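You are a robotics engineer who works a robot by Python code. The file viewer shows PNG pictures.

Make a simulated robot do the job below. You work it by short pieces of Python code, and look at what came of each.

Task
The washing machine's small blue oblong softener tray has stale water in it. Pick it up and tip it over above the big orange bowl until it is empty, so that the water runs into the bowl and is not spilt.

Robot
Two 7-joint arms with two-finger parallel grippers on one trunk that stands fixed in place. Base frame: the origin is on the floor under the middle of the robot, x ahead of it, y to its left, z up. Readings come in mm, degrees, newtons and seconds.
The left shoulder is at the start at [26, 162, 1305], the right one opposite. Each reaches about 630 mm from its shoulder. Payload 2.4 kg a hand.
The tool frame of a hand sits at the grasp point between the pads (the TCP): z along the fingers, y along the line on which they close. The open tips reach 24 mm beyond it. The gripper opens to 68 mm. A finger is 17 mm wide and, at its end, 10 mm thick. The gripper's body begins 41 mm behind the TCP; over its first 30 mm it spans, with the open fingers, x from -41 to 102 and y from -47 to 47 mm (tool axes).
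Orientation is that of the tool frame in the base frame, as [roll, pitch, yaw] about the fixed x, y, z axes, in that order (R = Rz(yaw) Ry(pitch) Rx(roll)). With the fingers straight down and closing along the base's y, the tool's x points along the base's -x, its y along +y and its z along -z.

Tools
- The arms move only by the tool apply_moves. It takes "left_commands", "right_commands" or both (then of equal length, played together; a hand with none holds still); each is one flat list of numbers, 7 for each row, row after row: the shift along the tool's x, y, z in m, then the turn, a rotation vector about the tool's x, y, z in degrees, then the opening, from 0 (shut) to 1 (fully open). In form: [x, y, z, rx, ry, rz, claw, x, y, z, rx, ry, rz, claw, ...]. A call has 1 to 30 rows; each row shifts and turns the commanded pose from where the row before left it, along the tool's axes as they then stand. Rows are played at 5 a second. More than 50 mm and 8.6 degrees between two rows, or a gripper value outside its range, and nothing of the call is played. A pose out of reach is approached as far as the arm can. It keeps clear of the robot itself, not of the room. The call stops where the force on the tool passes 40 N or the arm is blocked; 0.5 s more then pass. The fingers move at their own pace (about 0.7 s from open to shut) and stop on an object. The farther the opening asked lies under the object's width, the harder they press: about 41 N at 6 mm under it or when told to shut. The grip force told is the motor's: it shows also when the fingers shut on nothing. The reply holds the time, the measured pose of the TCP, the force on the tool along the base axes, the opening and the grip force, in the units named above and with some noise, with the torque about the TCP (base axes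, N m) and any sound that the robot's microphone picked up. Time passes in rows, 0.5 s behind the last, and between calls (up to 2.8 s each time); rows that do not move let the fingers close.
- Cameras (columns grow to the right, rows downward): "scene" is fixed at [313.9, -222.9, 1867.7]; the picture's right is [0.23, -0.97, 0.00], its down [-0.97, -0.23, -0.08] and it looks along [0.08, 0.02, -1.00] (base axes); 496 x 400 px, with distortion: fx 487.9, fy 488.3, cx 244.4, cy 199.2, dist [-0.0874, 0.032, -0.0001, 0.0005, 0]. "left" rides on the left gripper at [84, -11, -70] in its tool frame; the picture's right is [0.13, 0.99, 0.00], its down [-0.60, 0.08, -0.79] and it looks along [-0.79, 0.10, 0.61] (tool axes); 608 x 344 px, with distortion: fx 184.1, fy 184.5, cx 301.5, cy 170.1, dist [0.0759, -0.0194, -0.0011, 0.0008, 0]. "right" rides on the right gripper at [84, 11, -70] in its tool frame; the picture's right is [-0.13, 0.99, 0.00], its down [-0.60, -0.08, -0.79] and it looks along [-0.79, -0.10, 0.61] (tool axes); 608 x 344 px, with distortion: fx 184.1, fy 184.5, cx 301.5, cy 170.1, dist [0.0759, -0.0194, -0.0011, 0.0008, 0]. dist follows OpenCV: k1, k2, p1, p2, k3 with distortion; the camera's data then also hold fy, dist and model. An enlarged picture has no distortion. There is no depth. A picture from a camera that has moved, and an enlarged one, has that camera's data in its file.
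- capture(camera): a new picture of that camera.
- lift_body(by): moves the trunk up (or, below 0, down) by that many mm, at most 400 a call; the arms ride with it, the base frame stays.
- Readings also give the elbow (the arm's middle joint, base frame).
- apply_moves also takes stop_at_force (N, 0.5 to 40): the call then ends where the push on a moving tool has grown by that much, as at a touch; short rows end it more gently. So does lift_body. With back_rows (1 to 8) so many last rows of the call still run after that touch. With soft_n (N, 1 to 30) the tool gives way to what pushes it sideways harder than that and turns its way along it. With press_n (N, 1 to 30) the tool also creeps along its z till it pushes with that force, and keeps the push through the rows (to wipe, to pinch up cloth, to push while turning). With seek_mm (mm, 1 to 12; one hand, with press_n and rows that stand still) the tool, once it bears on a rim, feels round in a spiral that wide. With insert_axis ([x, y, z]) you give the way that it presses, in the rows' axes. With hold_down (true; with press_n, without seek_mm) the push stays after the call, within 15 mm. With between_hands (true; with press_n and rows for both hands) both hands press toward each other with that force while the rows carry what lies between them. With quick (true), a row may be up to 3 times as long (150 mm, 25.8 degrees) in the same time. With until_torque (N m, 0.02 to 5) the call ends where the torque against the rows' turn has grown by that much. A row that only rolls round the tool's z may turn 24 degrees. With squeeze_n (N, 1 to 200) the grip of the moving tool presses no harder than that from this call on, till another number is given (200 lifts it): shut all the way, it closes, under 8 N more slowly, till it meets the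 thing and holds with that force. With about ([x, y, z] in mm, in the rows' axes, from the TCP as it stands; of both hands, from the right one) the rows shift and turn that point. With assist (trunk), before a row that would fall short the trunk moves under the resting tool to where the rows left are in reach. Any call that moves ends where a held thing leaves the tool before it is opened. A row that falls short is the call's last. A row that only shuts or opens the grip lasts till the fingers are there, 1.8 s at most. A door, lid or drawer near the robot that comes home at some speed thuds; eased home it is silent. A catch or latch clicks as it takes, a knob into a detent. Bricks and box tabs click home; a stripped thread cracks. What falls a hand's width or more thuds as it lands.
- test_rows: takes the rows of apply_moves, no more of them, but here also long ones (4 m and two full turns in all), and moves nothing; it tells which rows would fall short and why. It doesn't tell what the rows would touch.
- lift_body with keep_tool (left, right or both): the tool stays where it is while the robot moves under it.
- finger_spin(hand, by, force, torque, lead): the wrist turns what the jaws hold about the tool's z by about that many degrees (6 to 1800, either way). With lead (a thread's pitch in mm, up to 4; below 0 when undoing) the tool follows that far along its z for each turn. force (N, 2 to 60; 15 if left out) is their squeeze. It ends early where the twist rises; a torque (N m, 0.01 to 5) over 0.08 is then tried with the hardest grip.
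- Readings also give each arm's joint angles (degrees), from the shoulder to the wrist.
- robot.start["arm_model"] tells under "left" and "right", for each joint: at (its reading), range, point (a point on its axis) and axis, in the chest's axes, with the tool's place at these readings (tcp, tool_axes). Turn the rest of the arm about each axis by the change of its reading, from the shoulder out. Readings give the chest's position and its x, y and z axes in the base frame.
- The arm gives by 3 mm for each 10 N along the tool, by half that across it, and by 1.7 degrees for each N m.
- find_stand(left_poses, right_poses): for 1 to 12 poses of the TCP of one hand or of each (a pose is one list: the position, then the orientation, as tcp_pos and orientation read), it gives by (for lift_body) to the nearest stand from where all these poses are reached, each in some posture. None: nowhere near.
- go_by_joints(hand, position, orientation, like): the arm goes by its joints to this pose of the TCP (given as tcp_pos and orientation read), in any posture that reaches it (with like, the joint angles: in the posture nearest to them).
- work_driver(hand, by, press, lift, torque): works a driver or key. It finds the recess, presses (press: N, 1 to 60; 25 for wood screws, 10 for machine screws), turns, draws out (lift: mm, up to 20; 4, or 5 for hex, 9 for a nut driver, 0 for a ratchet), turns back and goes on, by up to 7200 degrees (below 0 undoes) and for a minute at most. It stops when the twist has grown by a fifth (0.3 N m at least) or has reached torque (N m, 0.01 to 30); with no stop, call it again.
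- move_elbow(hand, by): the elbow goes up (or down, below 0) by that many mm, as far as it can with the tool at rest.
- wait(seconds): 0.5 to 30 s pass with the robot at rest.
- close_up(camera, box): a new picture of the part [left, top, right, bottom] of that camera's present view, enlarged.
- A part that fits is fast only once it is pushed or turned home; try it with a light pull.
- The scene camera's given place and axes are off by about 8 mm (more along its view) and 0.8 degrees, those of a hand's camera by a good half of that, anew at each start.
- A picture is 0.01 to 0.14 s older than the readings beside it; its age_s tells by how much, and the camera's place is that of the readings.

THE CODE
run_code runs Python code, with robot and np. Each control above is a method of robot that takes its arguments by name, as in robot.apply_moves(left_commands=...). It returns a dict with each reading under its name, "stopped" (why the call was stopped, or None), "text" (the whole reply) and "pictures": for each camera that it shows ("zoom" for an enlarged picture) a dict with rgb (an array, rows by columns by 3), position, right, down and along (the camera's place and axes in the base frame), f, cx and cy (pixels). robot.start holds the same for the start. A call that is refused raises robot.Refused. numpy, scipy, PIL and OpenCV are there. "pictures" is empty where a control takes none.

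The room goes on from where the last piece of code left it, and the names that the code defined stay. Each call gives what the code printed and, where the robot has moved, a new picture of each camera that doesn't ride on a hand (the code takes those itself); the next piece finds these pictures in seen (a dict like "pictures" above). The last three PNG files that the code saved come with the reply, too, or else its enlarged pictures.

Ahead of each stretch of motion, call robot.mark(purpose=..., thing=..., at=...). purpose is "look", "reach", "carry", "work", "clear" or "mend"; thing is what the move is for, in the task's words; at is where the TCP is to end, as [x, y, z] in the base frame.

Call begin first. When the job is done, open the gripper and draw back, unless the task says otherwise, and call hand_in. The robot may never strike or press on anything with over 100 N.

Request:
begin()

```text
The code runs in /workdir/runs/start0.
time: 0.0
left_tcp_pos: [326.5, -26.4, 1216.9]
left_orientation: [179.9, 0.1, 180.0]
left_wrist_force: [0.1, 0.1, 0.7]
left_torque: [0.06, 0.02, 0.0]
left_gripper_width: 68.2
left_grip_force: 0.0
left_joint angles: [85.6, 7.5, -63.8, 91.7, 84.2, -115.4, 81.5]
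left_elbow: [265.7, 170.6, 1292.1]
right_tcp_pos: [240.0, -341.6, 1234.0]
right_orientation: [180.0, 0.0, 179.9]
right_wrist_force: [0.9, 1.7, -0.3]
right_torque: [0.01, 0.0, -0.01]
right_gripper_width: 68.3
right_grip_force: 0.1
right_joint angles: [-6.2, 86.0, 34.9, 115.5, 98.4, -116.2, 26.0]
right_elbow: [46.3, -401.8, 1299.5]
trunk travel left (down, up): [-518.0, 332.0]
chest position: [11.1, -2.9, 1304.8]
chest axes: [[0.9996, 0.0001, -0.0293], [0.0, 1.0, 0.0023], [0.0293, -0.0023, 0.9996]]
at 0 s; pictures: scene
```

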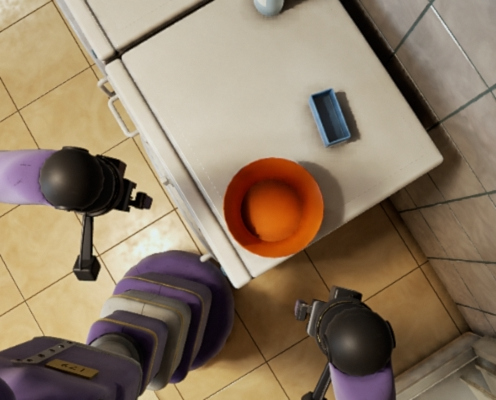

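```python
from PIL import Image
import json
print(robot.start.keys())
print(robot.start['arm_model'])
for k,v in robot.start['pictures'].items():
    print(k,{a:b for a,b in v.items() if a!='rgb'})
z=robot.close_up(camera='scene',box=[290,70,380,160]); Z1=z['pictures']['zoom']
print({a:b for a,b in Z1.items() if a!='rgb'},Z1['rgb'].shape)
Image.fromarray(Z1['rgb']).save('z1.png')
L0=robot.capture(camera='left')['pictures']['left']; R0=robot.capture(camera='right')['pictures']['right']
Image.fromarray(L0['rgb']).save('l0.png');Image.fromarray(R0['rgb']).save('r0.png')
print({a:b for a,b in L0.items() if a!='rgb'});print({a:b for a,b in R0.items() if a!='rgb'})
```

```text
dict_keys(['stopped', 'text', 'time', 'left_tcp_pos', 'left_orientation', 'left_wrist_force', 'left_torque', 'left_gripper_width', 'left_grip_force', 'left_joint angles', 'left_elbow', 'right_tcp_pos', 'right_orientation', 'right_wrist_force', 'right_torque', 'right_gripper_width', 'right_grip_force', 'right_joint angles', 'right_elbow', 'trunk travel left (down, up)', 'chest position', 'chest axes', 'pictures', 'arm_model'])
{'left': {'at': [85.6, 7.51, -63.78, 91.71, 84.21, -115.41, 81.51], 'range': [[-66.0, 170.0], [-23.0, 147.0], [-147.0, 147.0], [2.0, 144.0], [-164.0, 164.0], [-115.0, 115.0], [-172.0, 172.0]], 'point': [[15.0, 104.1, 0.0], [15.1, 165.3, -0.1], [86.0, 174.6, -5.4], [255.5, 173.2, -6.1], [289.9, 112.9, 23.1], [307.9, -21.0, 88.6], [309.6, -21.2, 33.6]], 'axis': [[-0.0001, -1.0, 0.0023], [0.0729, 0.0023, 0.9973], [-0.9888, -0.1304, 0.0726], [-0.0079, -0.4401, -0.8979], [-0.1194, 0.8919, -0.4361], [-0.9885, -0.1477, -0.0313], [-0.0322, 0.0034, 0.9995]], 'slides': [False, False, False, False, False, False, False], 'tcp': [313.2, -21.6, -77.3], 'tool_axes': [[-0.9995, 0.0, -0.0322], [0.0001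, 1.0, -0.0034], [0.0322, -0.0034, -0.9995]]}, 'right': {'at': [-6.16, 86.0, 34.94, 115.47, 98.41, -116.2, 25.97], 'range': [[-66.0, 170.0], [-23.0, 147.0], [-147.0, 147.0], [2.0, 144.0], [-164.0, 164.0], [-115.0, 115.0], [-172.0, 172.0]], 'point': [[15.0, -98.1, 0.5], [15.0, -159.2, 0.6], [14.5, -230.8, -4.2], [36.2, -398.9, -2.7], [101.9, -395.1, 34.0], [220.9, -336.0, 103.9], [222.7, -336.2, 48.9]], 'axis': [[-0.0001, -1.0, 0.0023], [-0.9946, 0.0003, 0.1035], [-0.0073, -0.9977, -0.067], [-0.4851, -0.0551, 0.8727], [0.7926, 0.3939, 0.4654], [0.4363, -0.8996, 0.0183], [0.0323, -0.0047, -0.9995]], 'slides': [False, False, False, False, False, False, False], 'tcp': [226.2, -336.7, -62.0], 'tool_axes': [[-0.9995, 0.0013, -0.0323], [0.0015, 1.0, -0.0046], [0.0323, -0.0047, -0.9995]]}}
scene {'position': array([ 313.9, -222.9, 1867.7]), 'right': array([ 0.2265, -0.974 ,  0.    ]), 'down': array([-0.9708, -0.2257, -0.0813]), 'along': array([ 0.0792,  0.0184, -0.9967]), 'f': 487.9, 'cx': 244.4, 'cy': 199.2, 'fy': 488.3, 'dist': array([-0.0874,  0.032 , -0.0001,  0.0005,  0.    ]), 'model': 'radial', 'age_s': 0.092}
right {'position': array([ 156. , -331.4, 1304.9]), 'right': array([ 1.299e-01,  9.915e-01, -1.000e-04]), 'down': array([ 0.605 , -0.0792,  0.7922]), 'along': array([ 0.7855, -0.103 , -0.6102]), 'f': 184.1, 'cx': 301.5, 'cy': 170.1, 'fy': 184.5, 'dist': array([ 0.0759, -0.0194, -0.0011,  0.0008,  0.    ]), 'model': 'radial', 'age_s': 0.085}
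left {'position': array([ 244.1,  -37.6, 1288.8]), 'right': array([-0.13  ,  0.9915,  0.0017]), 'down': array([0.603 , 0.0777, 0.794 ]), 'along': array([ 0.7871,  0.1042, -0.6079]), 'f': 184.1, 'cx': 301.5, 'cy': 170.1, 'fy': 184.5, 'dist': array([ 0.0759, -0.0194, -0.0011,  0.0008,  0.    ]), 'model': 'radial', 'age_s': 0.087}
{'position': array([ 313.9, -222.9, 1867.7]), 'right': array([ 0.2265, -0.974 ,  0.    ]), 'down': array([-0.9708, -0.2257, -0.0813]), 'along': array([ 0.0792,  0.0184, -0.9967]), 'f': 2104.0, 'cx': -146.4, 'cy': 563.2, 'age_s': 0.092} (394, 496, 3)
{'position': array([ 244.1,  -37.6, 1288.8]), 'right': array([-0.13  ,  0.9915,  0.0017]), 'down': array([0.603 , 0.0777, 0.794 ]), 'along': array([ 0.7871,  0.1042, -0.6079]), 'f': 184.1, 'cx': 301.5, 'cy': 170.1, 'fy': 184.5, 'dist': array([ 0.0759, -0.0194, -0.0011,  0.0008,  0.    ]), 'model': 'radial', 'age_s': 0.087}
{'position': array([ 156. , -331.4, 1304.9]), 'right': array([ 1.299e-01,  9.915e-01, -1.000e-04]), 'down': array([ 0.605 , -0.0792,  0.7922]), 'along': array([ 0.7855, -0.103 , -0.6102]), 'f': 184.1, 'cx': 301.5, 'cy': 170.1, 'fy': 184.5, 'dist': array([ 0.0759, -0.0194, -0.0011,  0.0008,  0.    ]), 'model': 'radial', 'age_s': 0.085}
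at 0 s; pictures: z1.png, l0.png, r0.png
```

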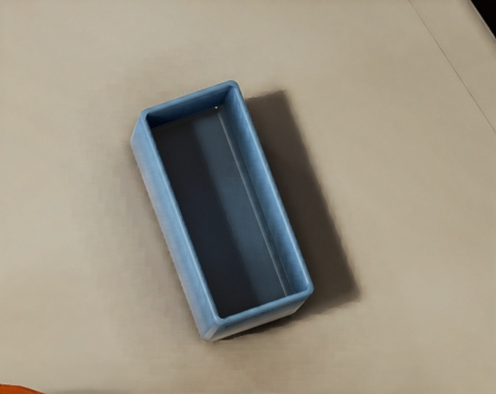

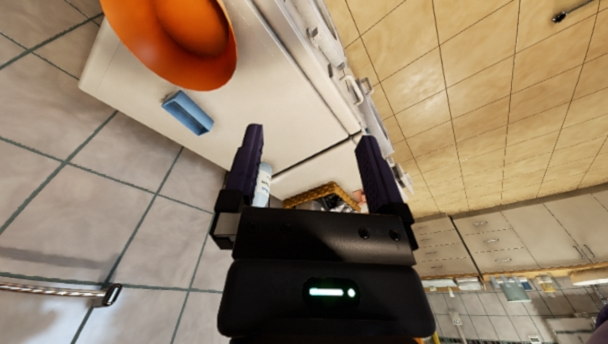

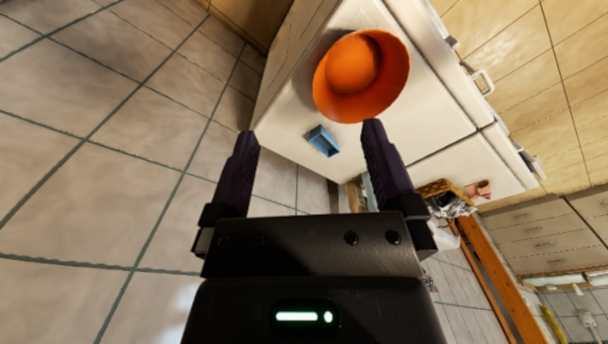

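```python
ZL=robot.close_up(camera='left',box=[150,80,230,145])['pictures']['zoom']
ZR=robot.close_up(camera='right',box=[290,115,355,168])['pictures']['zoom']
ZB=robot.close_up(camera='scene',box=[205,140,345,275])['pictures']['zoom']
for n,z in (('zl',ZL),('zr',ZR),('zb',ZB)):
    Image.fromarray(z['rgb']).save(n+'.png'); print(n,{a:b for a,b in z.items() if a!='rgb'},z['rgb'].shape)
```

```text
zl {'position': array([ 244.1,  -37.6, 1288.8]), 'right': array([-0.13  ,  0.9915,  0.0017]), 'down': array([0.603 , 0.0777, 0.794 ]), 'along': array([ 0.7871,  0.1042, -0.6079]), 'f': 1000.2, 'cx': 889.3, 'cy': 475.7, 'age_s': 0.087} (346, 608, 3)
zr {'position': array([ 156. , -331.4, 1304.9]), 'right': array([ 1.299e-01,  9.915e-01, -1.000e-04]), 'down': array([ 0.605 , -0.0792,  0.7922]), 'along': array([ 0.7855, -0.103 , -0.6102]), 'f': 1211.8, 'cx': 166.9, 'cy': 359.1, 'age_s': 0.085} (346, 608, 3)
zb {'position': array([ 313.9, -222.9, 1867.7]), 'right': array([ 0.2265, -0.974 ,  0.    ]), 'down': array([-0.9708, -0.2257, -0.0813]), 'along': array([ 0.0792,  0.0184, -0.9967]), 'f': 1419.3, 'cx': 158.3, 'cy': 172.7, 'age_s': 0.092} (394, 496, 3)
at 0 s; pictures: zl.png, zr.png, zb.png
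```

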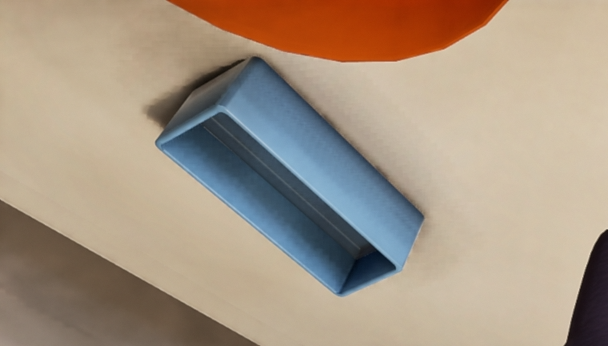

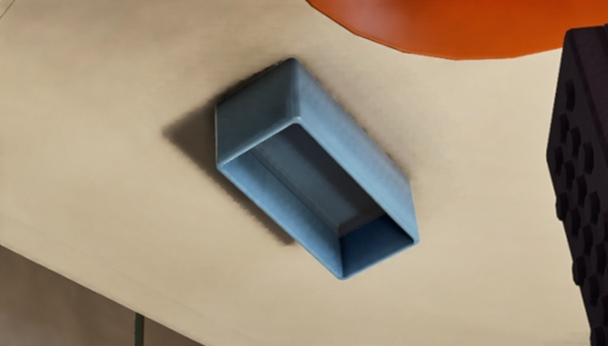

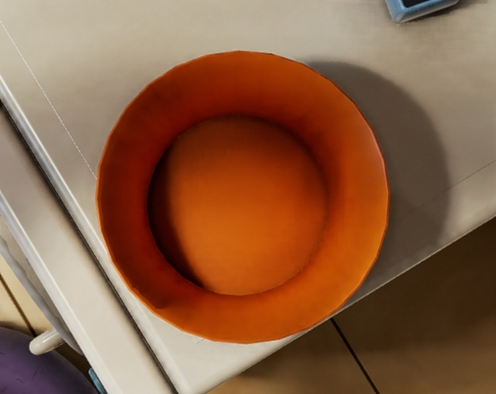

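```python
import cv2
from scipy.spatial.transform import Rotation as Rot
from scipy.optimize import least_squares
np.set_printoptions(precision=2,suppress=True,linewidth=160)
def ray(c,u,v):
    if 'dist' in c:
        K=np.array([[c['f'],0,c['cx']],[0,c.get('fy',c['f']),c['cy']],[0,0,1.]])
        x,y=cv2.undistortPoints(np.array([[[u,v]]],float),K,np.array(c['dist'],float))[0,0]
    else: x,y=(u-c['cx'])/c['f'],(v-c['cy'])/c['f']
    d=x*c['right']+y*c['down']+c['along']; return np.array(c['position'],float),d/np.linalg.norm(d)
def tri(obs):
    A=np.zeros((3,3));b=np.zeros(3);rs=[ray(*o) for o in obs]
    for p,d in rs:
        M=np.eye(3)-np.outer(d,d);A+=M;b+=M@p
    X=np.linalg.solve(A,b);return X,np.array([np.linalg.norm(np.cross(X-p,d)) for p,d in rs])
def onz(c,u,v,z):
    p,d=ray(c,u,v);return p+d*(z-p[2])/d[2]
def proj(c,X):
    X=np.atleast_2d(X)-c['position'];x=X@c['right']/(X@c['along']);y=X@c['down']/(X@c['along'])
    if 'dist' in c:
        k1,k2,p1,p2,k3=c['dist'];r=x*x+y*y;s=1+k1*r+k2*r*r
        x,y=x*s+2*p1*x*y+p2*(r+2*x*x),y*s+p1*(r+2*y*y)+2*p2*x*y
    return np.c_[c['cx']+c['f']*x,c['cy']+c.get('fy',c['f'])*y]
pts={'A':[(141,110),(403,269),(419,242)],'B':[(236,79),(340,297),(342,281)],'C':[(315,292),(155,143),(216,167)],'D':[(217,326),(220,105),(299,117)],'Db':[(205,343),(255,55),(294,57)],'Ab':[(130,140),(425,217),(410,180)]}
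P={}
for k,(s,l,r) in pts.items():
    P[k],e=tri([(Z1,*s),(ZL,*l),(ZR,*r)]);print(k,P[k],e, tri([(ZL,*l),(ZR,*r)]))
for a,b in ('AB','BC','CD','DA'):print(a,b,np.linalg.norm(P[a]-P[b]),np.degrees(np.arctan2(*(P[a]-P[b])[[1,0]])))
BL=robot.close_up(camera='left',box=[90,0,260,105])['pictures']['zoom']
BR=robot.close_up(camera='right',box=[300,20,420,135])['pictures']['zoom']
Image.fromarray(BL['rgb']).save('bl.png');Image.fromarray(BR['rgb']).save('br.png')
```

```text
A [ 647.58 -269.72  856.13] [21.74 11.7  10.68] (array([ 651.19, -258.69,  854.56]), array([0.5, 0.5]))
B [ 674.64 -311.61  855.3 ] [22.25 11.8  11.05] (array([ 678.49, -300.5 ,  853.92]), array([0.38, 0.38]))
C [ 582.33 -373.71  851.06] [21.39 10.58 11.49] (array([ 584.91, -362.5 ,  851.51]), array([0.55, 0.55]))
D [ 553.07 -330.41  854.28] [20.81 10.39 11.28] (array([ 555.14, -319.35,  854.87]), array([1.24, 1.24]))
Db [ 553.16 -330.87  809.42] [21.8  10.49 12.19] (array([ 554.23, -318.99,  811.21]), array([1.56, 1.56]))
Ab [ 645.51 -269.7   811.75] [22.64 12.17 11.2 ] (array([ 649.21, -258.25,  809.95]), array([1.27, 1.27]))
A B 49.88387013586573 122.86765867235553
B C 111.33828947004271 33.92779128855268
C D 52.357802429097745 -55.9513370107586
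D A 112.33151065975363 -147.29175627017037
at 0 s; pictures: bl.png, br.png
```

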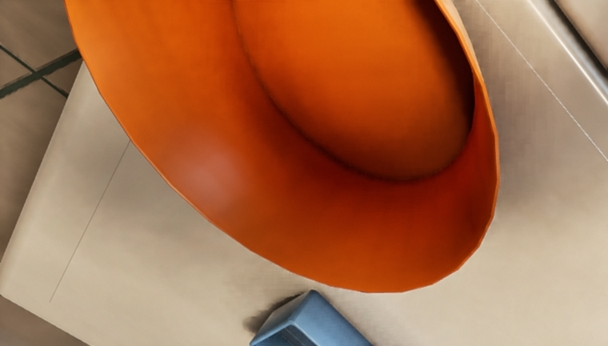

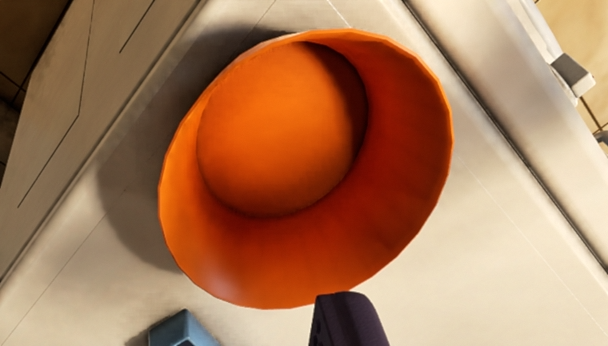

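```python
def orange_contour(c):
    hsv=cv2.cvtColor(c['rgb'],cv2.COLOR_RGB2HSV)
    m=((hsv[...,0]<17)|(hsv[...,0]>170))&(hsv[...,1]>150)&(hsv[...,2]>50)
    m=cv2.morphologyEx(m.astype(np.uint8),cv2.MORPH_CLOSE,np.ones((3,3),np.uint8))
    cs,_=cv2.findContours(m,cv2.RETR_EXTERNAL,cv2.CHAIN_APPROX_NONE)
    k=max(cs,key=cv2.contourArea)[:,0].astype(float)
    h,w=m.shape
    return k[(k[:,0]>2)&(k[:,1]>2)&(k[:,0]<w-3)&(k[:,1]<h-3)]
cl=orange_contour(BL);cr=orange_contour(BR);cs_=orange_contour(ZB)
cl=cl[~((cl[:,0]>400)&(cl[:,1]<130))][::8]
cr=cr[~((cr[:,0]<310)&(cr[:,1]<110))&~((cr[:,0]>310)&(cr[:,0]<360)&(cr[:,1]>280))][::8]
cs_=cs_[::8]
def res(p,sets):
    return np.concatenate([[np.linalg.norm(onz(c,u,v,p[2])[:2]-p[:2])-p[3] for u,v in k] for c,k in sets])
s=least_squares(res,[380,-260,900,100],args=([(BL,cl),(BR,cr)],),loss='soft_l1');print(s.x,np.std(s.fun))
bowl=s.x
s2=least_squares(lambda p:res(np.array([p[0],p[1],bowl[2],p[2]]),[(ZB,cs_)]),[380,-260,100],loss='soft_l1');print(s2.x,np.std(s2.fun))
def pose(r,h):return np.array(r[h+'_tcp_pos'],float),Rot.from_euler('xyz',r[h+'_orientation'],degrees=True).as_matrix()
from PIL import ImageDraw
for h,box in (('left',[90,160,170,230]),('right',[285,275,375,345])):
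    z=robot.close_up(camera='scene',box=box)['pictures']['zoom']
    p,R=pose(robot.start,h)
    im=Image.fromarray(z['rgb']).point(lambda v:255*(v/255)**0.6);d=ImageDraw.Draw(im)
    for sy in(-1,1):
        q=proj(z,np.array([p+R@np.array([x,sy*y,24]) for x,y in((8.5,34),(8.5,44),(-8.5,44),(-8.5,34),(8.5,34))]))
        d.line([tuple(a) for a in q],fill=(0,255,0))
    im.save(h+'_tips.png')
```

```text
[ 391.46 -235.62  899.1   102.69] 1.461022654781072
[ 387.85 -266.28  100.94] 18.70316641388046
at 0 s; pictures: left_tips.png, right_tips.png
```

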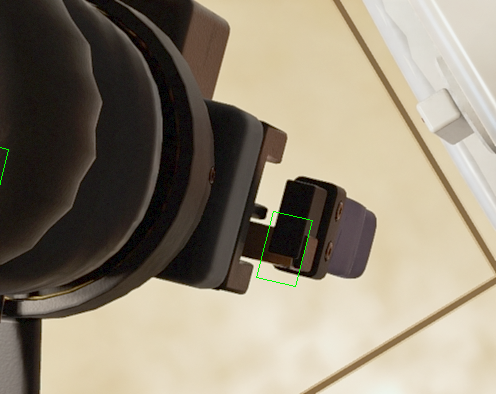

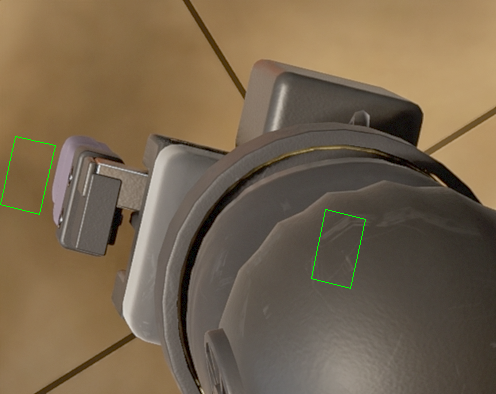

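```python
Q={k:tri([(ZL,*l),(ZR,*r)])[0] for k,(s,l,r) in pts.items()}
tc=np.mean([Q[k] for k in 'ABCD'],0);print(tc)
def Rz(a):return Rot.from_euler('z',a,degrees=True).as_matrix()
def Ry(a):return Rot.from_euler('y',a,degrees=True).as_matrix()
def Rx(a):return Rot.from_euler('x',a,degrees=True).as_matrix()
Rd=np.diag([-1.,1,-1])
def eul(R):return Rot.from_matrix(R).as_euler('xyz',degrees=True)
u=Rz(33)[:,0];v=Rz(33)[:,1]
for uv in ((203,124),(280,190),(355,258),(215,120),(360,250)):
    p,d=ray(ZL,*uv);t=((Q['B']+3*v-p)@v)/(d@v);print('waterline',p+t*d)
S0=robot.start['pictures']['scene']
off=np.array([3,33,0])
for n,uv in (('back1',(340,0)),('backcorner',(442,160)),('frontcorner',(238,287)),('frontleft',(105,67)),('bottle',(268,3))):print(n,onz(S0,*uv,810)+off)
print('backcorner',tri([(L0,79,86),(R0,249,130)]))
for a in (0,15,30,45,60):
    for back in (0,30):
        R=Rz(33)@Ry(-a)@Rd;p=np.r_[tc[:2],838]-back*u
        r=robot.find_stand(right_poses=[list(p)+list(eul(R))])
        print(a,back,R[:,2],r['text'])
```

```text
[ 617.43 -310.26  853.71]
waterline [ 591.64 -353.32  824.07]
waterline [ 630.41 -328.14  823.63]
waterline [ 674.03 -299.82  825.48]
waterline [ 594.35 -351.56  815.95]
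waterline [ 674.5  -299.51  817.65]
back1 [ 895.84 -279.92  810.  ]
backcorner [ 585.28 -577.88  810.  ]
frontcorner [ 213.52 -199.8   810.  ]
frontleft [620.79 203.54 810.  ]
bottle [ 850.1  -121.12  810.  ]
backcorner (array([ 582.52, -578.55,  790.51]), array([14.9, 14.9]))
0 0 [ 0.  0. -1.] by: None
0 30 [ 0.  0. -1.] by: None
15 0 [ 0.22  0.14 -0.97] by: None
15 30 [ 0.22  0.14 -0.97] by: None
30 0 [ 0.42  0.27 -0.87] by: None
30 30 [ 0.42  0.27 -0.87] by: None
45 0 [ 0.59  0.39 -0.71] by: None
45 30 [ 0.59  0.39 -0.71] by: None
60 0 [ 0.73  0.47 -0.5 ] by: None
60 30 [ 0.73  0.47 -0.5 ] by: None
at 0 s; pictures: scene
```

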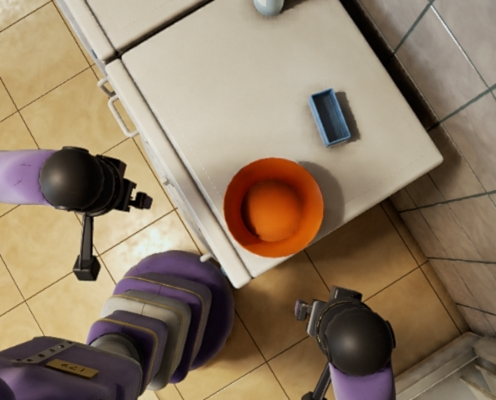

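```python
def fs(p,R,h='right'):
    return robot.find_stand(**{h+'_poses':[[float(x) for x in list(p)+list(eul(R))]]})
r=fs([300,-300,1100],Rd);print(r)
for x in (300,400,450,500,550,600):
    print(x,[ (a,fs([x,-310,838],Rz(-15)@Ry(-a)@Rd)['by']) for a in (0,30,60,90)])
for a in (70,80,90):
    print(a,[fs(np.r_[tc[:2],838]-back*u,Rz(33)@Ry(-a)@Rd@Rz(f))['by'] for back in (0,30,45) for f in (0,180)])
```

```text
{'stopped': None, 'text': 'by: 0.0', 'by': 0.0, 'pictures': {}}
code6:6: UserWarning: Gimbal lock detected. Setting third angle to zero since it is not possible to uniquely determine all angles.
  print(x,[ (a,fs([x,-310,838],Rz(-15)@Ry(-a)@Rd)['by']) for a in (0,30,60,90)])
300 [(0, -100.0), (30, -100.0), (60, -100.0), (90, -200.0)]
400 [(0, -300.0), (30, -200.0), (60, -200.0), (90, -200.0)]
450 [(0, -400.0), (30, -200.0), (60, -200.0), (90, -300.0)]
500 [(0, None), (30, -400.0), (60, -300.0), (90, -300.0)]
550 [(0, None), (30, -400.0), (60, -400.0), (90, -400.0)]
600 [(0, None), (30, None), (60, -500.0), (90, -500.0)]
70 [None, None, None, None, -500.0, -500.0]
80 [None, None, -500.0, -500.0, -500.0, -500.0]
code6:8: UserWarning: Gimbal lock detected. Setting third angle to zero since it is not possible to uniquely determine all angles.
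  print(a,[fs(np.r_[tc[:2],838]-back*u,Rz(33)@Ry(-a)@Rd@Rz(f))['by'] for back in (0,30,45) for f in (0,180)])
90 [None, None, -500.0, -500.0, -500.0, -500.0]
at 0 s; pictures: scene
```

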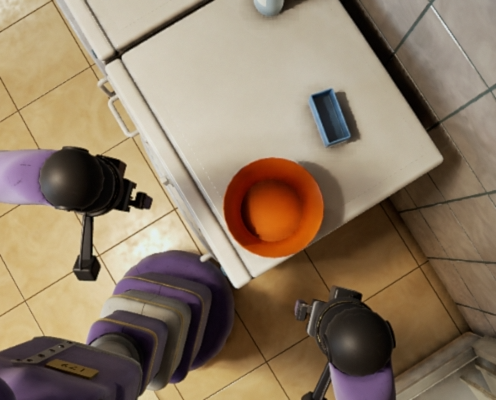

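```python
import time,warnings
warnings.filterwarnings('ignore')
AM=robot.start['arm_model']
def fk(q,h='right',full=False):
    m=AM[h];R=np.eye(3);t=np.zeros(3);P_=[];A_=[]
    for i in range(7):
        a=np.array(m['axis'][i]);a=a/np.linalg.norm(a);p=np.array(m['point'][i])
        P_.append(R@p+t);A_.append(R@a)
        Ri=cv2.Rodrigues(a*np.radians(q[i]-m['at'][i]))[0]
        t=R@(p-Ri@p)+t;R=R@Ri
    p=R@np.array(m['tcp'])+t;Rt=R@np.array(m['tool_axes']).T
    return (p,Rt,np.array(P_),np.array(A_)) if full else (p,Rt)
C0=np.array(robot.start['chest position']);CR0=np.array(robot.start['chest axes']).T
p,R,PP,AA=fk(robot.start['right_joint angles'],full=True);print(C0+CR0@p,eul(CR0@R));print(C0+PP@CR0.T)
for e in (2,10,20,30):
    p,R,PP,AA=fk([0,86,0,e,0,0,0],full=True);print(e,np.linalg.norm(PP[5]-PP[1]),np.linalg.norm(p-PP[5]))
t0=time.time()
def standW(W):
    d=np.array(W,float)-np.array([60,-162,max(W[2],800)+50]);d/=np.linalg.norm(d)
    hd=np.degrees(np.arctan2(d[1],d[0]));a=np.degrees(np.arccos(-d[2]))-25
    R=Rz(hd)@Ry(-a)@Rd
    return fs(np.array(W)+166*R[:,2],R)['by']
for z in (1305,1100,1000,950,900):
    print(z,[(x,standW([x,-400,z])) for x in range(400,521,20)],time.time()-t0)
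```

```text
[ 235.29 -339.38 1235.12] [-179.84    0.1   179.92]
[[  26.11 -101.   1304.63]
 [  26.11 -162.1  1304.59]
 [  25.47 -233.69 1299.65]
 [  47.21 -401.79 1300.09]
 [ 114.01 -398.02 1334.77]
 [ 235.07 -339.   1401.11]
 [ 235.18 -339.09 1346.08]]
2 460.8493183551567 165.98610001762998
10 462.82637560490946 165.98610001762984
20 462.1317208160621 165.98610001762992
30 457.92552826588985 165.9861000176298
1305 [(400, None), (420, None), (440, None), (460, None), (480, None), (500, None), (520, None)] 0.9823024272918701
1100 [(400, -200.0), (420, None), (440, None), (460, None), (480, None), (500, None), (520, None)] 2.0078203678131104
1000 [(400, -400.0), (420, -400.0), (440, None), (460, None), (480, None), (500, None), (520, None)] 3.019968271255493
950 [(400, -400.0), (420, -400.0), (440, -400.0), (460, None), (480, None), (500, None), (520, None)] 4.018608093261719
900 [(400, -500.0), (420, -500.0), (440, -500.0), (460, -500.0), (480, None), (500, None), (520, None)] 5.11449122428894
at 0 s; pictures: scene
```

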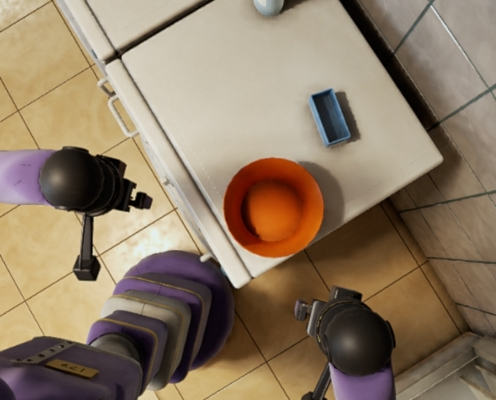

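```python
bd={}
for y in (-162,-300,-420):
    for z in (1300,1200,1100,1050,1000,960,920,880,820,720):
        lo,hi=350.,600.;b=None
        for i in range(8):
            m=(lo+hi)/2;s=standW([m,y,z])
            if s is None:hi=m
            else:lo=m;b=s
        bd.setdefault(b,[]).append((lo,y,z));print(y,z,round(lo),b,end=' | ')
    print()
for b,l in bd.items():
    l=np.array(l)
    if len(l)>=3:
        s=least_squares(lambda p:np.linalg.norm(l-[p[0],-162,p[1]],axis=1)-p[2],[50,1305+b,463]);print(b,len(l),s.x,s.fun)
```

```text
-162 1300 465 0.0 | -162 1200 474 -200.0 | -162 1100 490 -300.0 | -162 1050 498 -300.0 | -162 1000 511 -400.0 | -162 960 518 -400.0 | -162 920 531 -500.0 | -162 880 540 -500.0 | -162 820 547 -500.0 | -162 720 540 -500.0 | 
-300 1300 444 0.0 | -300 1200 452 -200.0 | -300 1100 467 -300.0 | -300 1050 476 -300.0 | -300 1000 488 -400.0 | -300 960 496 -400.0 | -300 920 507 -500.0 | -300 880 518 -500.0 | -300 820 525 -500.0 | -300 720 518 -500.0 | 
-420 1300 382 0.0 | -420 1200 390 -100.0 | -420 1100 404 -300.0 | -420 1050 414 -300.0 | -420 1000 424 -400.0 | -420 960 434 -400.0 | -420 920 443 -500.0 | -420 880 454 -500.0 | -420 820 463 -500.0 | -420 720 455 -500.0 | 
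0.0 3 [  23.67 3018.23 1774.13] [-0.06  0.09 -0.02]
-300.0 6 [  59.84 1000.42  441.31] [-0.12  0.08  0.15 -0.1  -0.03  0.02]
-400.0 6 [ 81.83 900.4  440.31] [ 0.39 -0.12 -0.21 -0.17 -0.18  0.29]
-500.0 12 [108.35 798.83 439.4 ] [-0.04  0.24  0.03 -0.19 -0.27  0.4  -0.16 -0.03  0.02 -0.12 -0.09  0.23]
at 0 s; pictures: scene
```

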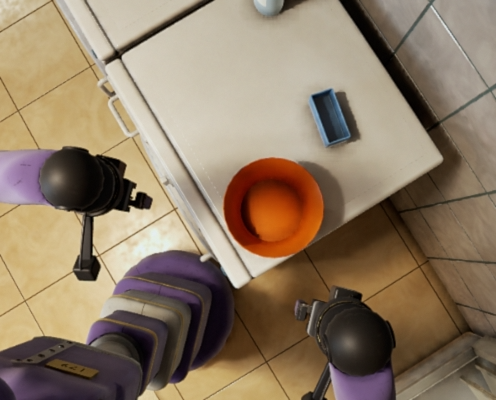

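```python
def rv(R):return Rot.from_matrix(R).as_rotvec(degrees=True)
def rows_from(p0,R0,path):
    out=[]
    for p,R,g in path:
        out+=list(R0.T@(np.array(p)-p0)/1000)+list(rv(R0.T@R))+[g];p0,R0=np.array(p,float),R
    return [float(x) for x in out]
pR,RR=pose(robot.start,'right');pL,RL=pose(robot.start,'left')
def Rg(a,hd=33):return Rz(hd)@Ry(-a)@Rd@Rz(180)
Sh0=np.array([26.1,-162.1,1304.6])
for D in (435,445,450,455,460,465):
    W=Sh0+D*Rz(-35.6)[:,0];R=Rg(65)
    r=robot.test_rows(right_commands=rows_from(pR,RR,[(W+166*R[:,2],R,1)]));print(D,r['text'])
def chest(l):
    x=np.interp(-l,[0,100,200,300,400,500],[26.1,33.5,45,61,82,108]);z=np.interp(-l,[0,300,400,500],[1304.6,1001,900.4,799])
    R=Ry(1.68+(x-26)/6.);return np.array([x,-162.1,z])-R@np.array([15,-159.2,0.6]),R
def swivel(PP):
    S,E,W=PP[1],PP[3],PP[5];n=(W-S)/np.linalg.norm(W-S);o=np.cross(n,[0,0,1.]);o/=np.linalg.norm(o);up=np.cross(o,n)
    return np.degrees(np.arctan2((E-S)@up,(E-S)@o))
def ik(p,R,q0,ch,sw=None,h='right'):
    C,CR=ch;rg=np.array(AM[h]['range'])
    def f(q):
        a,b,PP,_=fk(q,h,True)
        e=np.r_[C+CR@a-p,3*rv((CR@b).T@R)]
        return np.r_[e,0.3*(swivel(C+PP@CR.T)-sw)] if sw is not None else np.r_[e,0.01*(q-q0)]
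    s=least_squares(f,np.clip(q0,rg[:,0]+.1,rg[:,1]-.1),bounds=(rg[:,0],rg[:,1]),max_nfev=60)
    return s.x,np.linalg.norm(s.fun[:6]),C+fk(s.x,h,True)[2]@CR.T
th=np.radians(np.arange(0,360,4));rim=np.c_[bowl[0]+bowl[3]*np.cos(th),bowl[1]+bowl[3]*np.sin(th),np.full(len(th),bowl[2])]
def segd(a,b,X):
    t=np.clip((X-a)@(b-a)/((b-a)@(b-a)),0,1);d=np.linalg.norm(a+t[:,None]*(b-a)-X,axis=1);return d.min()
edge=np.linspace([213,-200,810],[585,-578,810],60)
q0=np.array(robot.start['right_joint angles'])
for l in (-350,-380,-410,-440):
    for a in (55,65,75):
        for hd in (33,25):
            p=np.r_[tc[:2],845]-48*u
            o=[]
            for sw in (0,30,60):
                q,e,PP=ik(p,Rg(a,hd),np.array([80,50,-60,30,0,-50,-90.]),chest(l),sw)
                o.append((sw,round(e,1),round(min(segd(PP[1],PP[3],rim),segd(PP[3],PP[5],rim))),round(segd(PP[1],PP[3],edge))))
            print(l,a,hd,round(np.linalg.norm(PP[5]-PP[1])),o,q.round())
```

```text
435 right hand would fall short: row 1 (row 1: joint 1, 5 at its end (1 is at the shoulder); short by 51.0 mm and 28.0 degrees; another posture of the arm reaches the last pose; with assist the robot looks for a place from which the rows are in reach)
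445 right hand would fall short: row 1 (row 1: joint 1, 5 at its end (1 is at the shoulder); short by 72.0 mm and 40.0 degrees; another posture of the arm reaches the last pose; with assist the robot looks for a place from which the rows are in reach)
450 right hand would fall short: row 1 (row 1: joint 1, 5 at its end (1 is at the shoulder); short by 82.0 mm and 44.0 degrees; another posture of the arm reaches the last pose; with assist the robot looks for a place from which the rows are in reach)
455 right hand would fall short: row 1 (row 1: joint 1, 5 at its end (1 is at the shoulder); short by 90.0 mm and 48.0 degrees; another posture of the arm reaches the last pose; with assist the robot looks for a place from which the rows are in reach)
460 right hand would fall short: row 1 (row 1: joint 1, 5 at its end (1 is at the shoulder); short by 97.0 mm and 50.0 degrees; another posture of the arm reaches the last pose; with assist the robot looks for a place from which the rows are in reach)
465 right hand would fall short: row 1 (row 1: joint 1, 5 at its end (1 is at the shoulder); short by 104.0 mm and 54.0 degrees; another posture of the arm reaches the last pose; with assist the robot looks for a place from which the rows are in reach)
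-350 55 33 463 [(0, np.float64(0.6), 45, 137), (30, np.float64(0.6), 45, 137), (60, np.float64(0.6), 45, 137)] [ 103.   37. -140.   13.   11.   62.  -78.]
-350 55 25 448 [(0, np.float64(0.0), 54, 155), (30, np.float64(0.0), 63, 168), (60, np.float64(0.6), 64, 172)] [ 117.   44. -147.   42.    8.   40.  -74.]
-350 65 33 460 [(0, np.float64(0.0), 43, 134), (30, np.float64(0.0), 47, 146), (60, np.float64(0.7), 46, 148)] [ 106.   41. -147.   26.   31.   56.  -92.]
-350 65 25 441 [(0, np.float64(0.0), 50, 154), (30, np.float64(0.0), 54, 169), (60, np.float64(0.5), 55, 172)] [ 116.   48. -147.   48.   28.   36.  -93.]
-350 75 33 459 [(0, np.float64(0.0), 43, 126), (30, np.float64(0.0), 43, 137), (60, np.float64(0.5), 40, 141)] [ 103.   43. -147.   28.   46.   57. -104.]
-350 75 25 439 [(0, np.float64(0.0), 51, 148), (30, np.float64(0.0), 50, 165), (60, np.float64(0.5), 48, 168)] [ 113.   50. -147.   50.   50.   38. -114.]
-380 55 33 460 [(0, np.float64(0.0), 44, 130), (30, np.float64(0.0), 51, 136), (60, np.float64(1.0), 50, 135)] [ 115.   40. -147.   26.   11.   59.  -76.]
-380 55 25 388 [(0, np.float64(50.8), 29, 155), (30, np.float64(50.8), 29, 157), (60, np.float64(51.0), 28, 159)] [ 128.   60. -131.   79.   94.  -19. -172.]
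-380 65 33 454 [(0, np.float64(0.0), 48, 130), (30, np.float64(0.0), 51, 139), (60, np.float64(0.8), 51, 140)] [ 117.   45. -147.   36.   24.   52.  -89.]
-380 65 25 435 [(0, np.float64(0.0), 51, 138), (30, np.float64(0.0), 54, 150), (60, np.float64(0.7), 54, 152)] [ 125.   51. -147.   53.   19.   34.  -86.]
-380 75 33 451 [(0, np.float64(0.0), 54, 125), (30, np.float64(0.0), 51, 136), (60, np.float64(0.7), 48, 138)] [ 114.   48. -147.   39.   40.   52. -102.]
-380 75 25 431 [(0, np.float64(0.0), 55, 136), (30, np.float64(0.0), 52, 148), (60, np.float64(0.7), 50, 150)] [ 122.   53. -147.   56.   42.   35. -108.]
-410 55 33 377 [(0, np.float64(71.5), 22, 135), (30, np.float64(0.0), 48, 117), (60, np.float64(71.6), 21, 138)] [ 136.   62. -134.   84.   93.  -20. -172.]
-410 55 25 384 [(0, np.float64(51.4), 29, 132), (30, np.float64(51.4), 28, 134), (60, np.float64(51.6), 27, 136)] [ 133.   62. -128.   81.   94.  -25. -172.]
-410 65 33 449 [(0, np.float64(0.0), 50, 113), (30, np.float64(0.0), 52, 121), (60, np.float64(0.9), 51, 122)] [ 125.   48. -147.   41.   17.   51.  -84.]
-410 65 25 380 [(0, np.float64(46.6), 12, 133), (30, np.float64(46.6), 12, 135), (60, np.float64(46.8), 11, 136)] [ 134.   63. -134.   83.   94.  -10. -172.]
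-410 75 33 445 [(0, np.float64(0.0), 60, 112), (30, np.float64(0.0), 55, 120), (60, np.float64(0.8), 52, 121)] [ 123.   51. -147.   45.   33.   49.  -98.]
-410 75 25 424 [(0, np.float64(0.0), 57, 119), (30, np.float64(0.0), 53, 129), (60, np.float64(0.8), 52, 130)] [ 130.   55. -147.   60.   32.   32. -100.]
-440 55 33 374 [(0, np.float64(72.6), 20, 112), (30, np.float64(72.6), 20, 113), (60, np.float64(72.8), 20, 114)] [ 140.   64. -129.   85.   93.  -28. -172.]
-440 55 25 382 [(0, np.float64(52.1), 24, 109), (30, np.float64(52.2), 25, 111), (60, np.float64(52.4), 26, 113)] [ 137.   63. -125.   82.   94.  -31. -172.]
-440 65 33 369 [(0, np.float64(68.1), 6, 113), (30, np.float64(68.1), 6, 114), (60, np.float64(68.2), 6, 116)] [ 142.   66. -136.   87.   93.  -13. -172.]
-440 65 25 375 [(0, np.float64(47.2), 11, 111), (30, np.float64(47.2), 11, 113), (60, np.float64(47.5), 10, 115)] [ 140.   65. -132.   85.   95.  -17. -172.]
-440 75 33 439 [(0, np.float64(0.0), 65, 95), (30, np.float64(0.0), 57, 102), (60, np.float64(1.0), 54, 102)] [ 132.   53. -147.   50.   25.   48.  -92.]
-440 75 25 372 [(0, np.float64(42.9), 25, 112), (30, np.float64(42.9), 25, 114), (60, np.float64(43.2), 25, 115)] [ 140.   66. -138.   86.   95.   -1. -172.]
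at 0 s; pictures: scene
```

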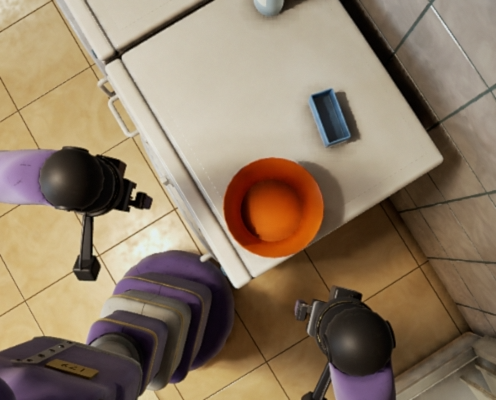

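```python
for n,box in (('a',[0,100,250,400]),('b',[250,200,496,400]),('c',[60,0,300,200])):
    z=robot.close_up(camera='scene',box=box)['pictures']['zoom']
    Image.fromarray(z['rgb']).point(lambda v:255*(v/255)**0.7).resize((992,788),Image.LANCZOS).save(n+'.png');print(z['f'])
```

```text
622.1
930.3
938.0
at 0 s; pictures: a.png, b.png, c.png
```

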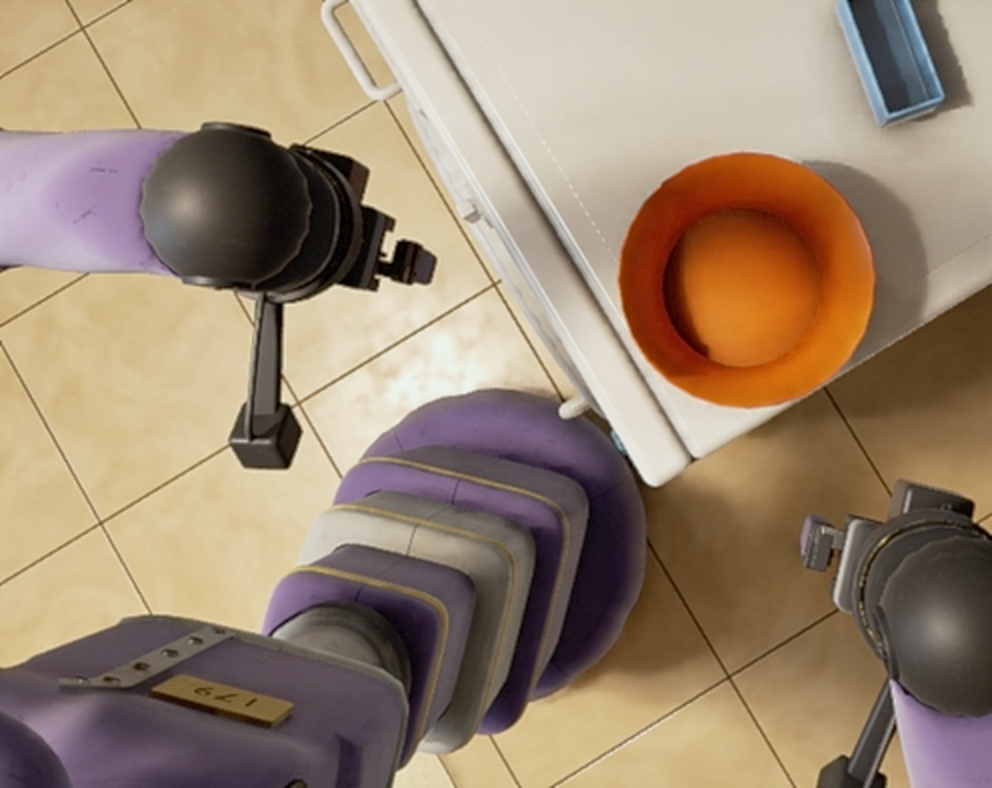

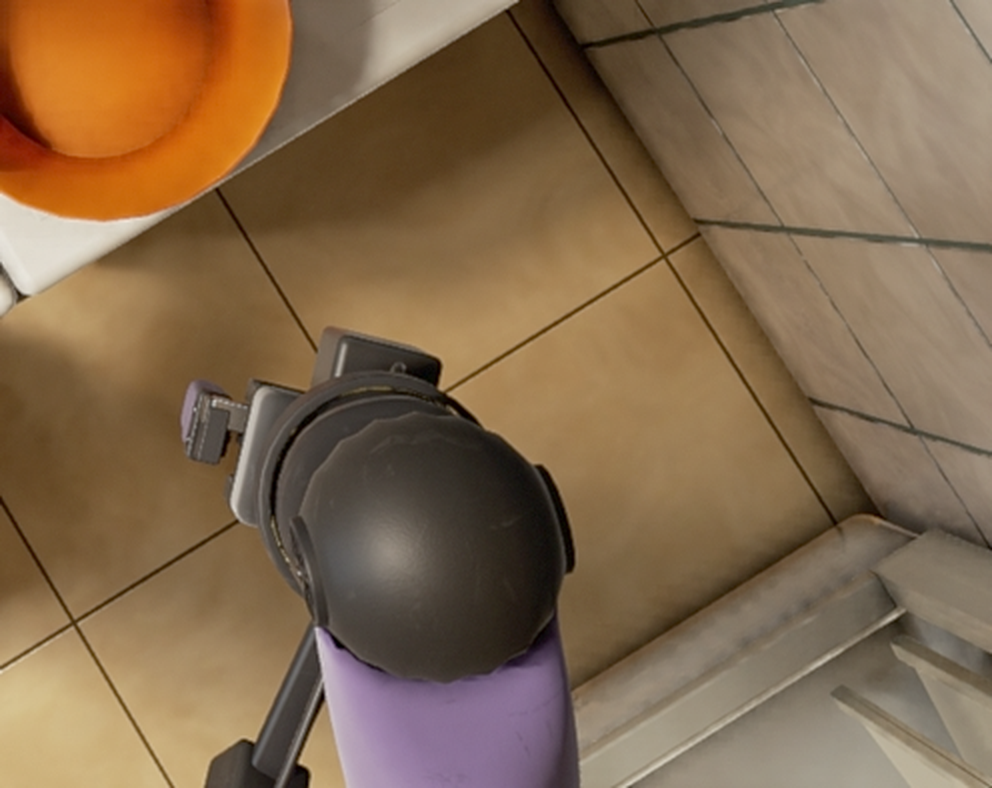

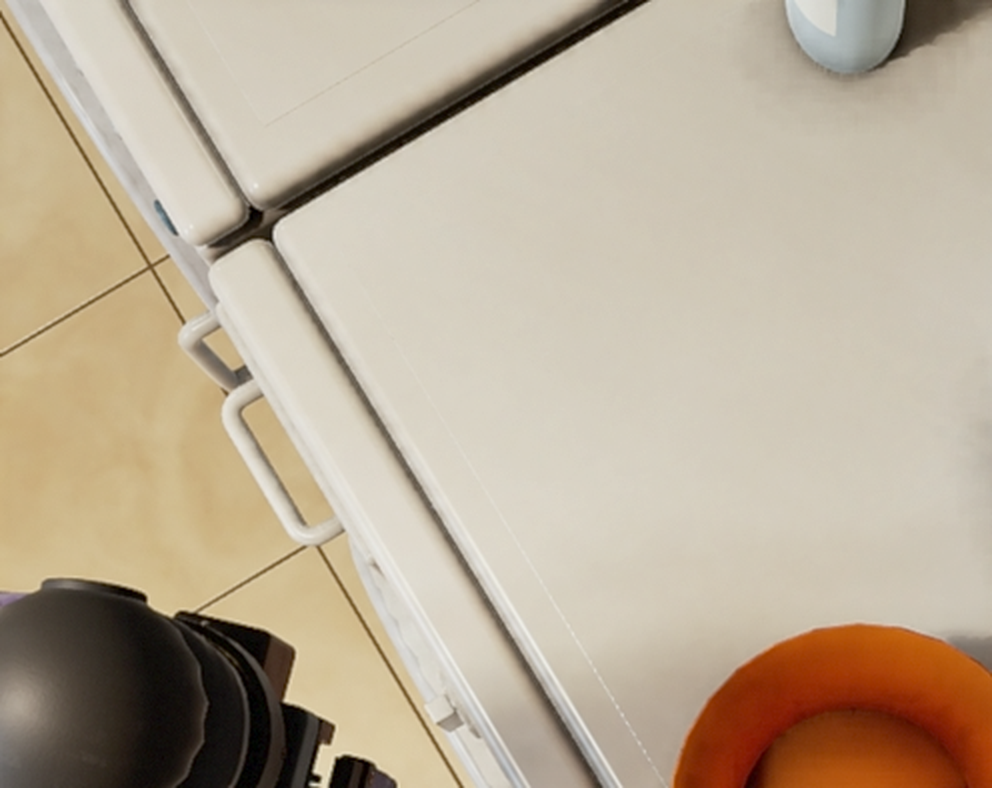

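```python
def links(PP):
    a=(PP[2]-PP[1]);a/=np.linalg.norm(a);b=(PP[4]-PP[5]);b/=np.linalg.norm(b)
    return PP[1],PP[1]+239*a,PP[5]+222*b,PP[5]
def clr(PP):
    S,E1,E2,W=links(PP)
    return [round(x) for x in (segd(S,E1,rim),segd(E2,W,rim),np.linalg.norm(rim-PP[3],axis=1).min(),min(segd(S,E1,edge),segd(E2,W,edge)))]
for l in (-360,-390,-420):
    for a in (60,70,78):
        p=np.r_[tc[:2],841]-46*u
        q=np.array([70,60,-40,40,130,-55,90.])
        for sw in (-20,0,20,40):
            q,e,PP=ik(p,Rg(a),q,chest(l),sw)
            print(l,a,sw,round(np.linalg.norm(PP[5]-PP[1])),round(e,1),clr(PP),q.round())
```

```text
-360 60 -20 460 0.0 [77, 45, 56, 111] [ 90.  45. -64.  26. 123. -60. 113.]
-360 60 0 460 0.0 [85, 52, 62, 116] [ 96.  46. -88.  26. 144. -57. 109.]
-360 60 20 460 0.1 [90, 56, 66, 117] [ 102.   45. -109.   27.  164.  -55.  105.]
-360 60 40 459 0.9 [92, 57, 68, 117] [ 102.   46. -110.   28.  164.  -54.  105.]
-360 70 -20 457 0.0 [92, 53, 67, 87] [ 84.  48. -60.  32. 134. -55. 105.]
-360 70 0 457 0.0 [97, 56, 71, 89] [ 91.  50. -85.  32. 157. -52. 100.]
-360 70 20 456 0.6 [99, 57, 73, 89] [ 94.  50. -93.  32. 164. -51.  98.]
-360 70 40 456 1.4 [100, 57, 74, 90] [ 94.  50. -94.  33. 164. -50.  98.]
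-360 78 -20 457 0.0 [96, 60, 70, 66] [ 79.  48. -57.  32. 145. -53.  96.]
-360 78 0 457 0.2 [98, 60, 72, 66] [ 85.  50. -78.  32. 164. -51.  91.]
-360 78 20 456 1.0 [99, 60, 73, 67] [ 86.  50. -78.  32. 164. -51.  91.]
-360 78 40 456 1.8 [101, 60, 74, 68] [ 86.  50. -79.  33. 164. -50.  92.]
-390 60 -20 454 0.0 [88, 50, 63, 103] [ 94.  49. -65.  35. 120. -61. 120.]
-390 60 0 454 0.0 [93, 56, 68, 112] [103.  50. -91.  35. 142. -56. 116.]
-390 60 20 454 0.0 [97, 59, 71, 116] [ 111.   49. -116.   35.  164.  -53.  109.]
-390 60 40 454 0.8 [98, 60, 72, 117] [ 112.   49. -117.   36.  164.  -53.  109.]
-390 70 -20 450 0.0 [106, 62, 80, 84] [ 87.  53. -61.  41. 131. -54. 113.]
-390 70 0 450 0.0 [108, 63, 82, 88] [ 98.  54. -88.  41. 154. -49. 106.]
-390 70 20 449 0.5 [109, 63, 83, 89] [ 102.   54. -100.   41.  164.  -48.  102.]
-390 70 40 449 1.2 [110, 63, 84, 90] [ 103.   55. -100.   41.  164.  -48.  103.]
-390 78 -20 449 0.0 [115, 71, 89, 64] [ 82.  53. -57.  42. 141. -50. 104.]
-390 78 0 449 0.1 [114, 70, 88, 66] [ 92.  56. -83.  42. 164. -47.  96.]
-390 78 20 448 0.8 [115, 69, 89, 67] [ 92.  56. -84.  42. 164. -47.  96.]
-390 78 40 448 1.6 [116, 69, 89, 67] [ 93.  56. -84.  43. 164. -47.  97.]
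-420 60 -20 450 0.0 [95, 53, 69, 95] [100.  52. -68.  40. 119. -62. 126.]
-420 60 0 450 0.0 [98, 57, 72, 108] [110.  53. -95.  40. 140. -57. 120.]
-420 60 20 450 0.0 [99, 60, 73, 115] [ 120.   51. -122.   40.  164.  -53.  113.]
-420 60 40 450 0.7 [99, 60, 73, 116] [ 121.   51. -123.   40.  164.  -53.  113.]
-420 70 -20 444 0.0 [117, 67, 91, 79] [ 92.  56. -62.  46. 129. -54. 119.]
-420 70 0 444 0.0 [116, 67, 90, 87] [105.  58. -92.  46. 152. -49. 112.]
-420 70 20 444 0.4 [115, 66, 89, 89] [ 112.   57. -107.   46.  164.  -47.  107.]
-420 70 40 443 1.2 [115, 66, 89, 89] [ 113.   57. -108.   47.  164.  -47.  107.]
-420 78 -20 441 0.0 [128, 78, 104, 62] [ 86.  57. -58.  48. 138. -50. 111.]
-420 78 0 441 0.0 [124, 75, 99, 65] [100.  60. -89.  48. 163. -45. 101.]
-420 78 20 441 0.7 [124, 75, 100, 66] [101.  60. -90.  49. 164. -45. 101.]
-420 78 40 441 1.5 [124, 75, 100, 67] [102.  60. -91.  49. 164. -45. 101.]
at 0 s; pictures: none, as the robot has not moved
```

```python
HL=robot.close_up(camera='scene',box=[30,125,160,230])['pictures']['zoom']
HR=robot.close_up(camera='scene',box=[280,278,405,385])['pictures']['zoom']
for n,z in (('hl',HL),('hr',HR)):
    Image.fromarray(z['rgb']).point(lambda v:255*(v/255)**0.55).resize((992,788),Image.LANCZOS).save(n+'.png');print(z['f'])
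```

```text
1799.7
1739.2
at 0 s; pictures: hl.png, hr.png
```

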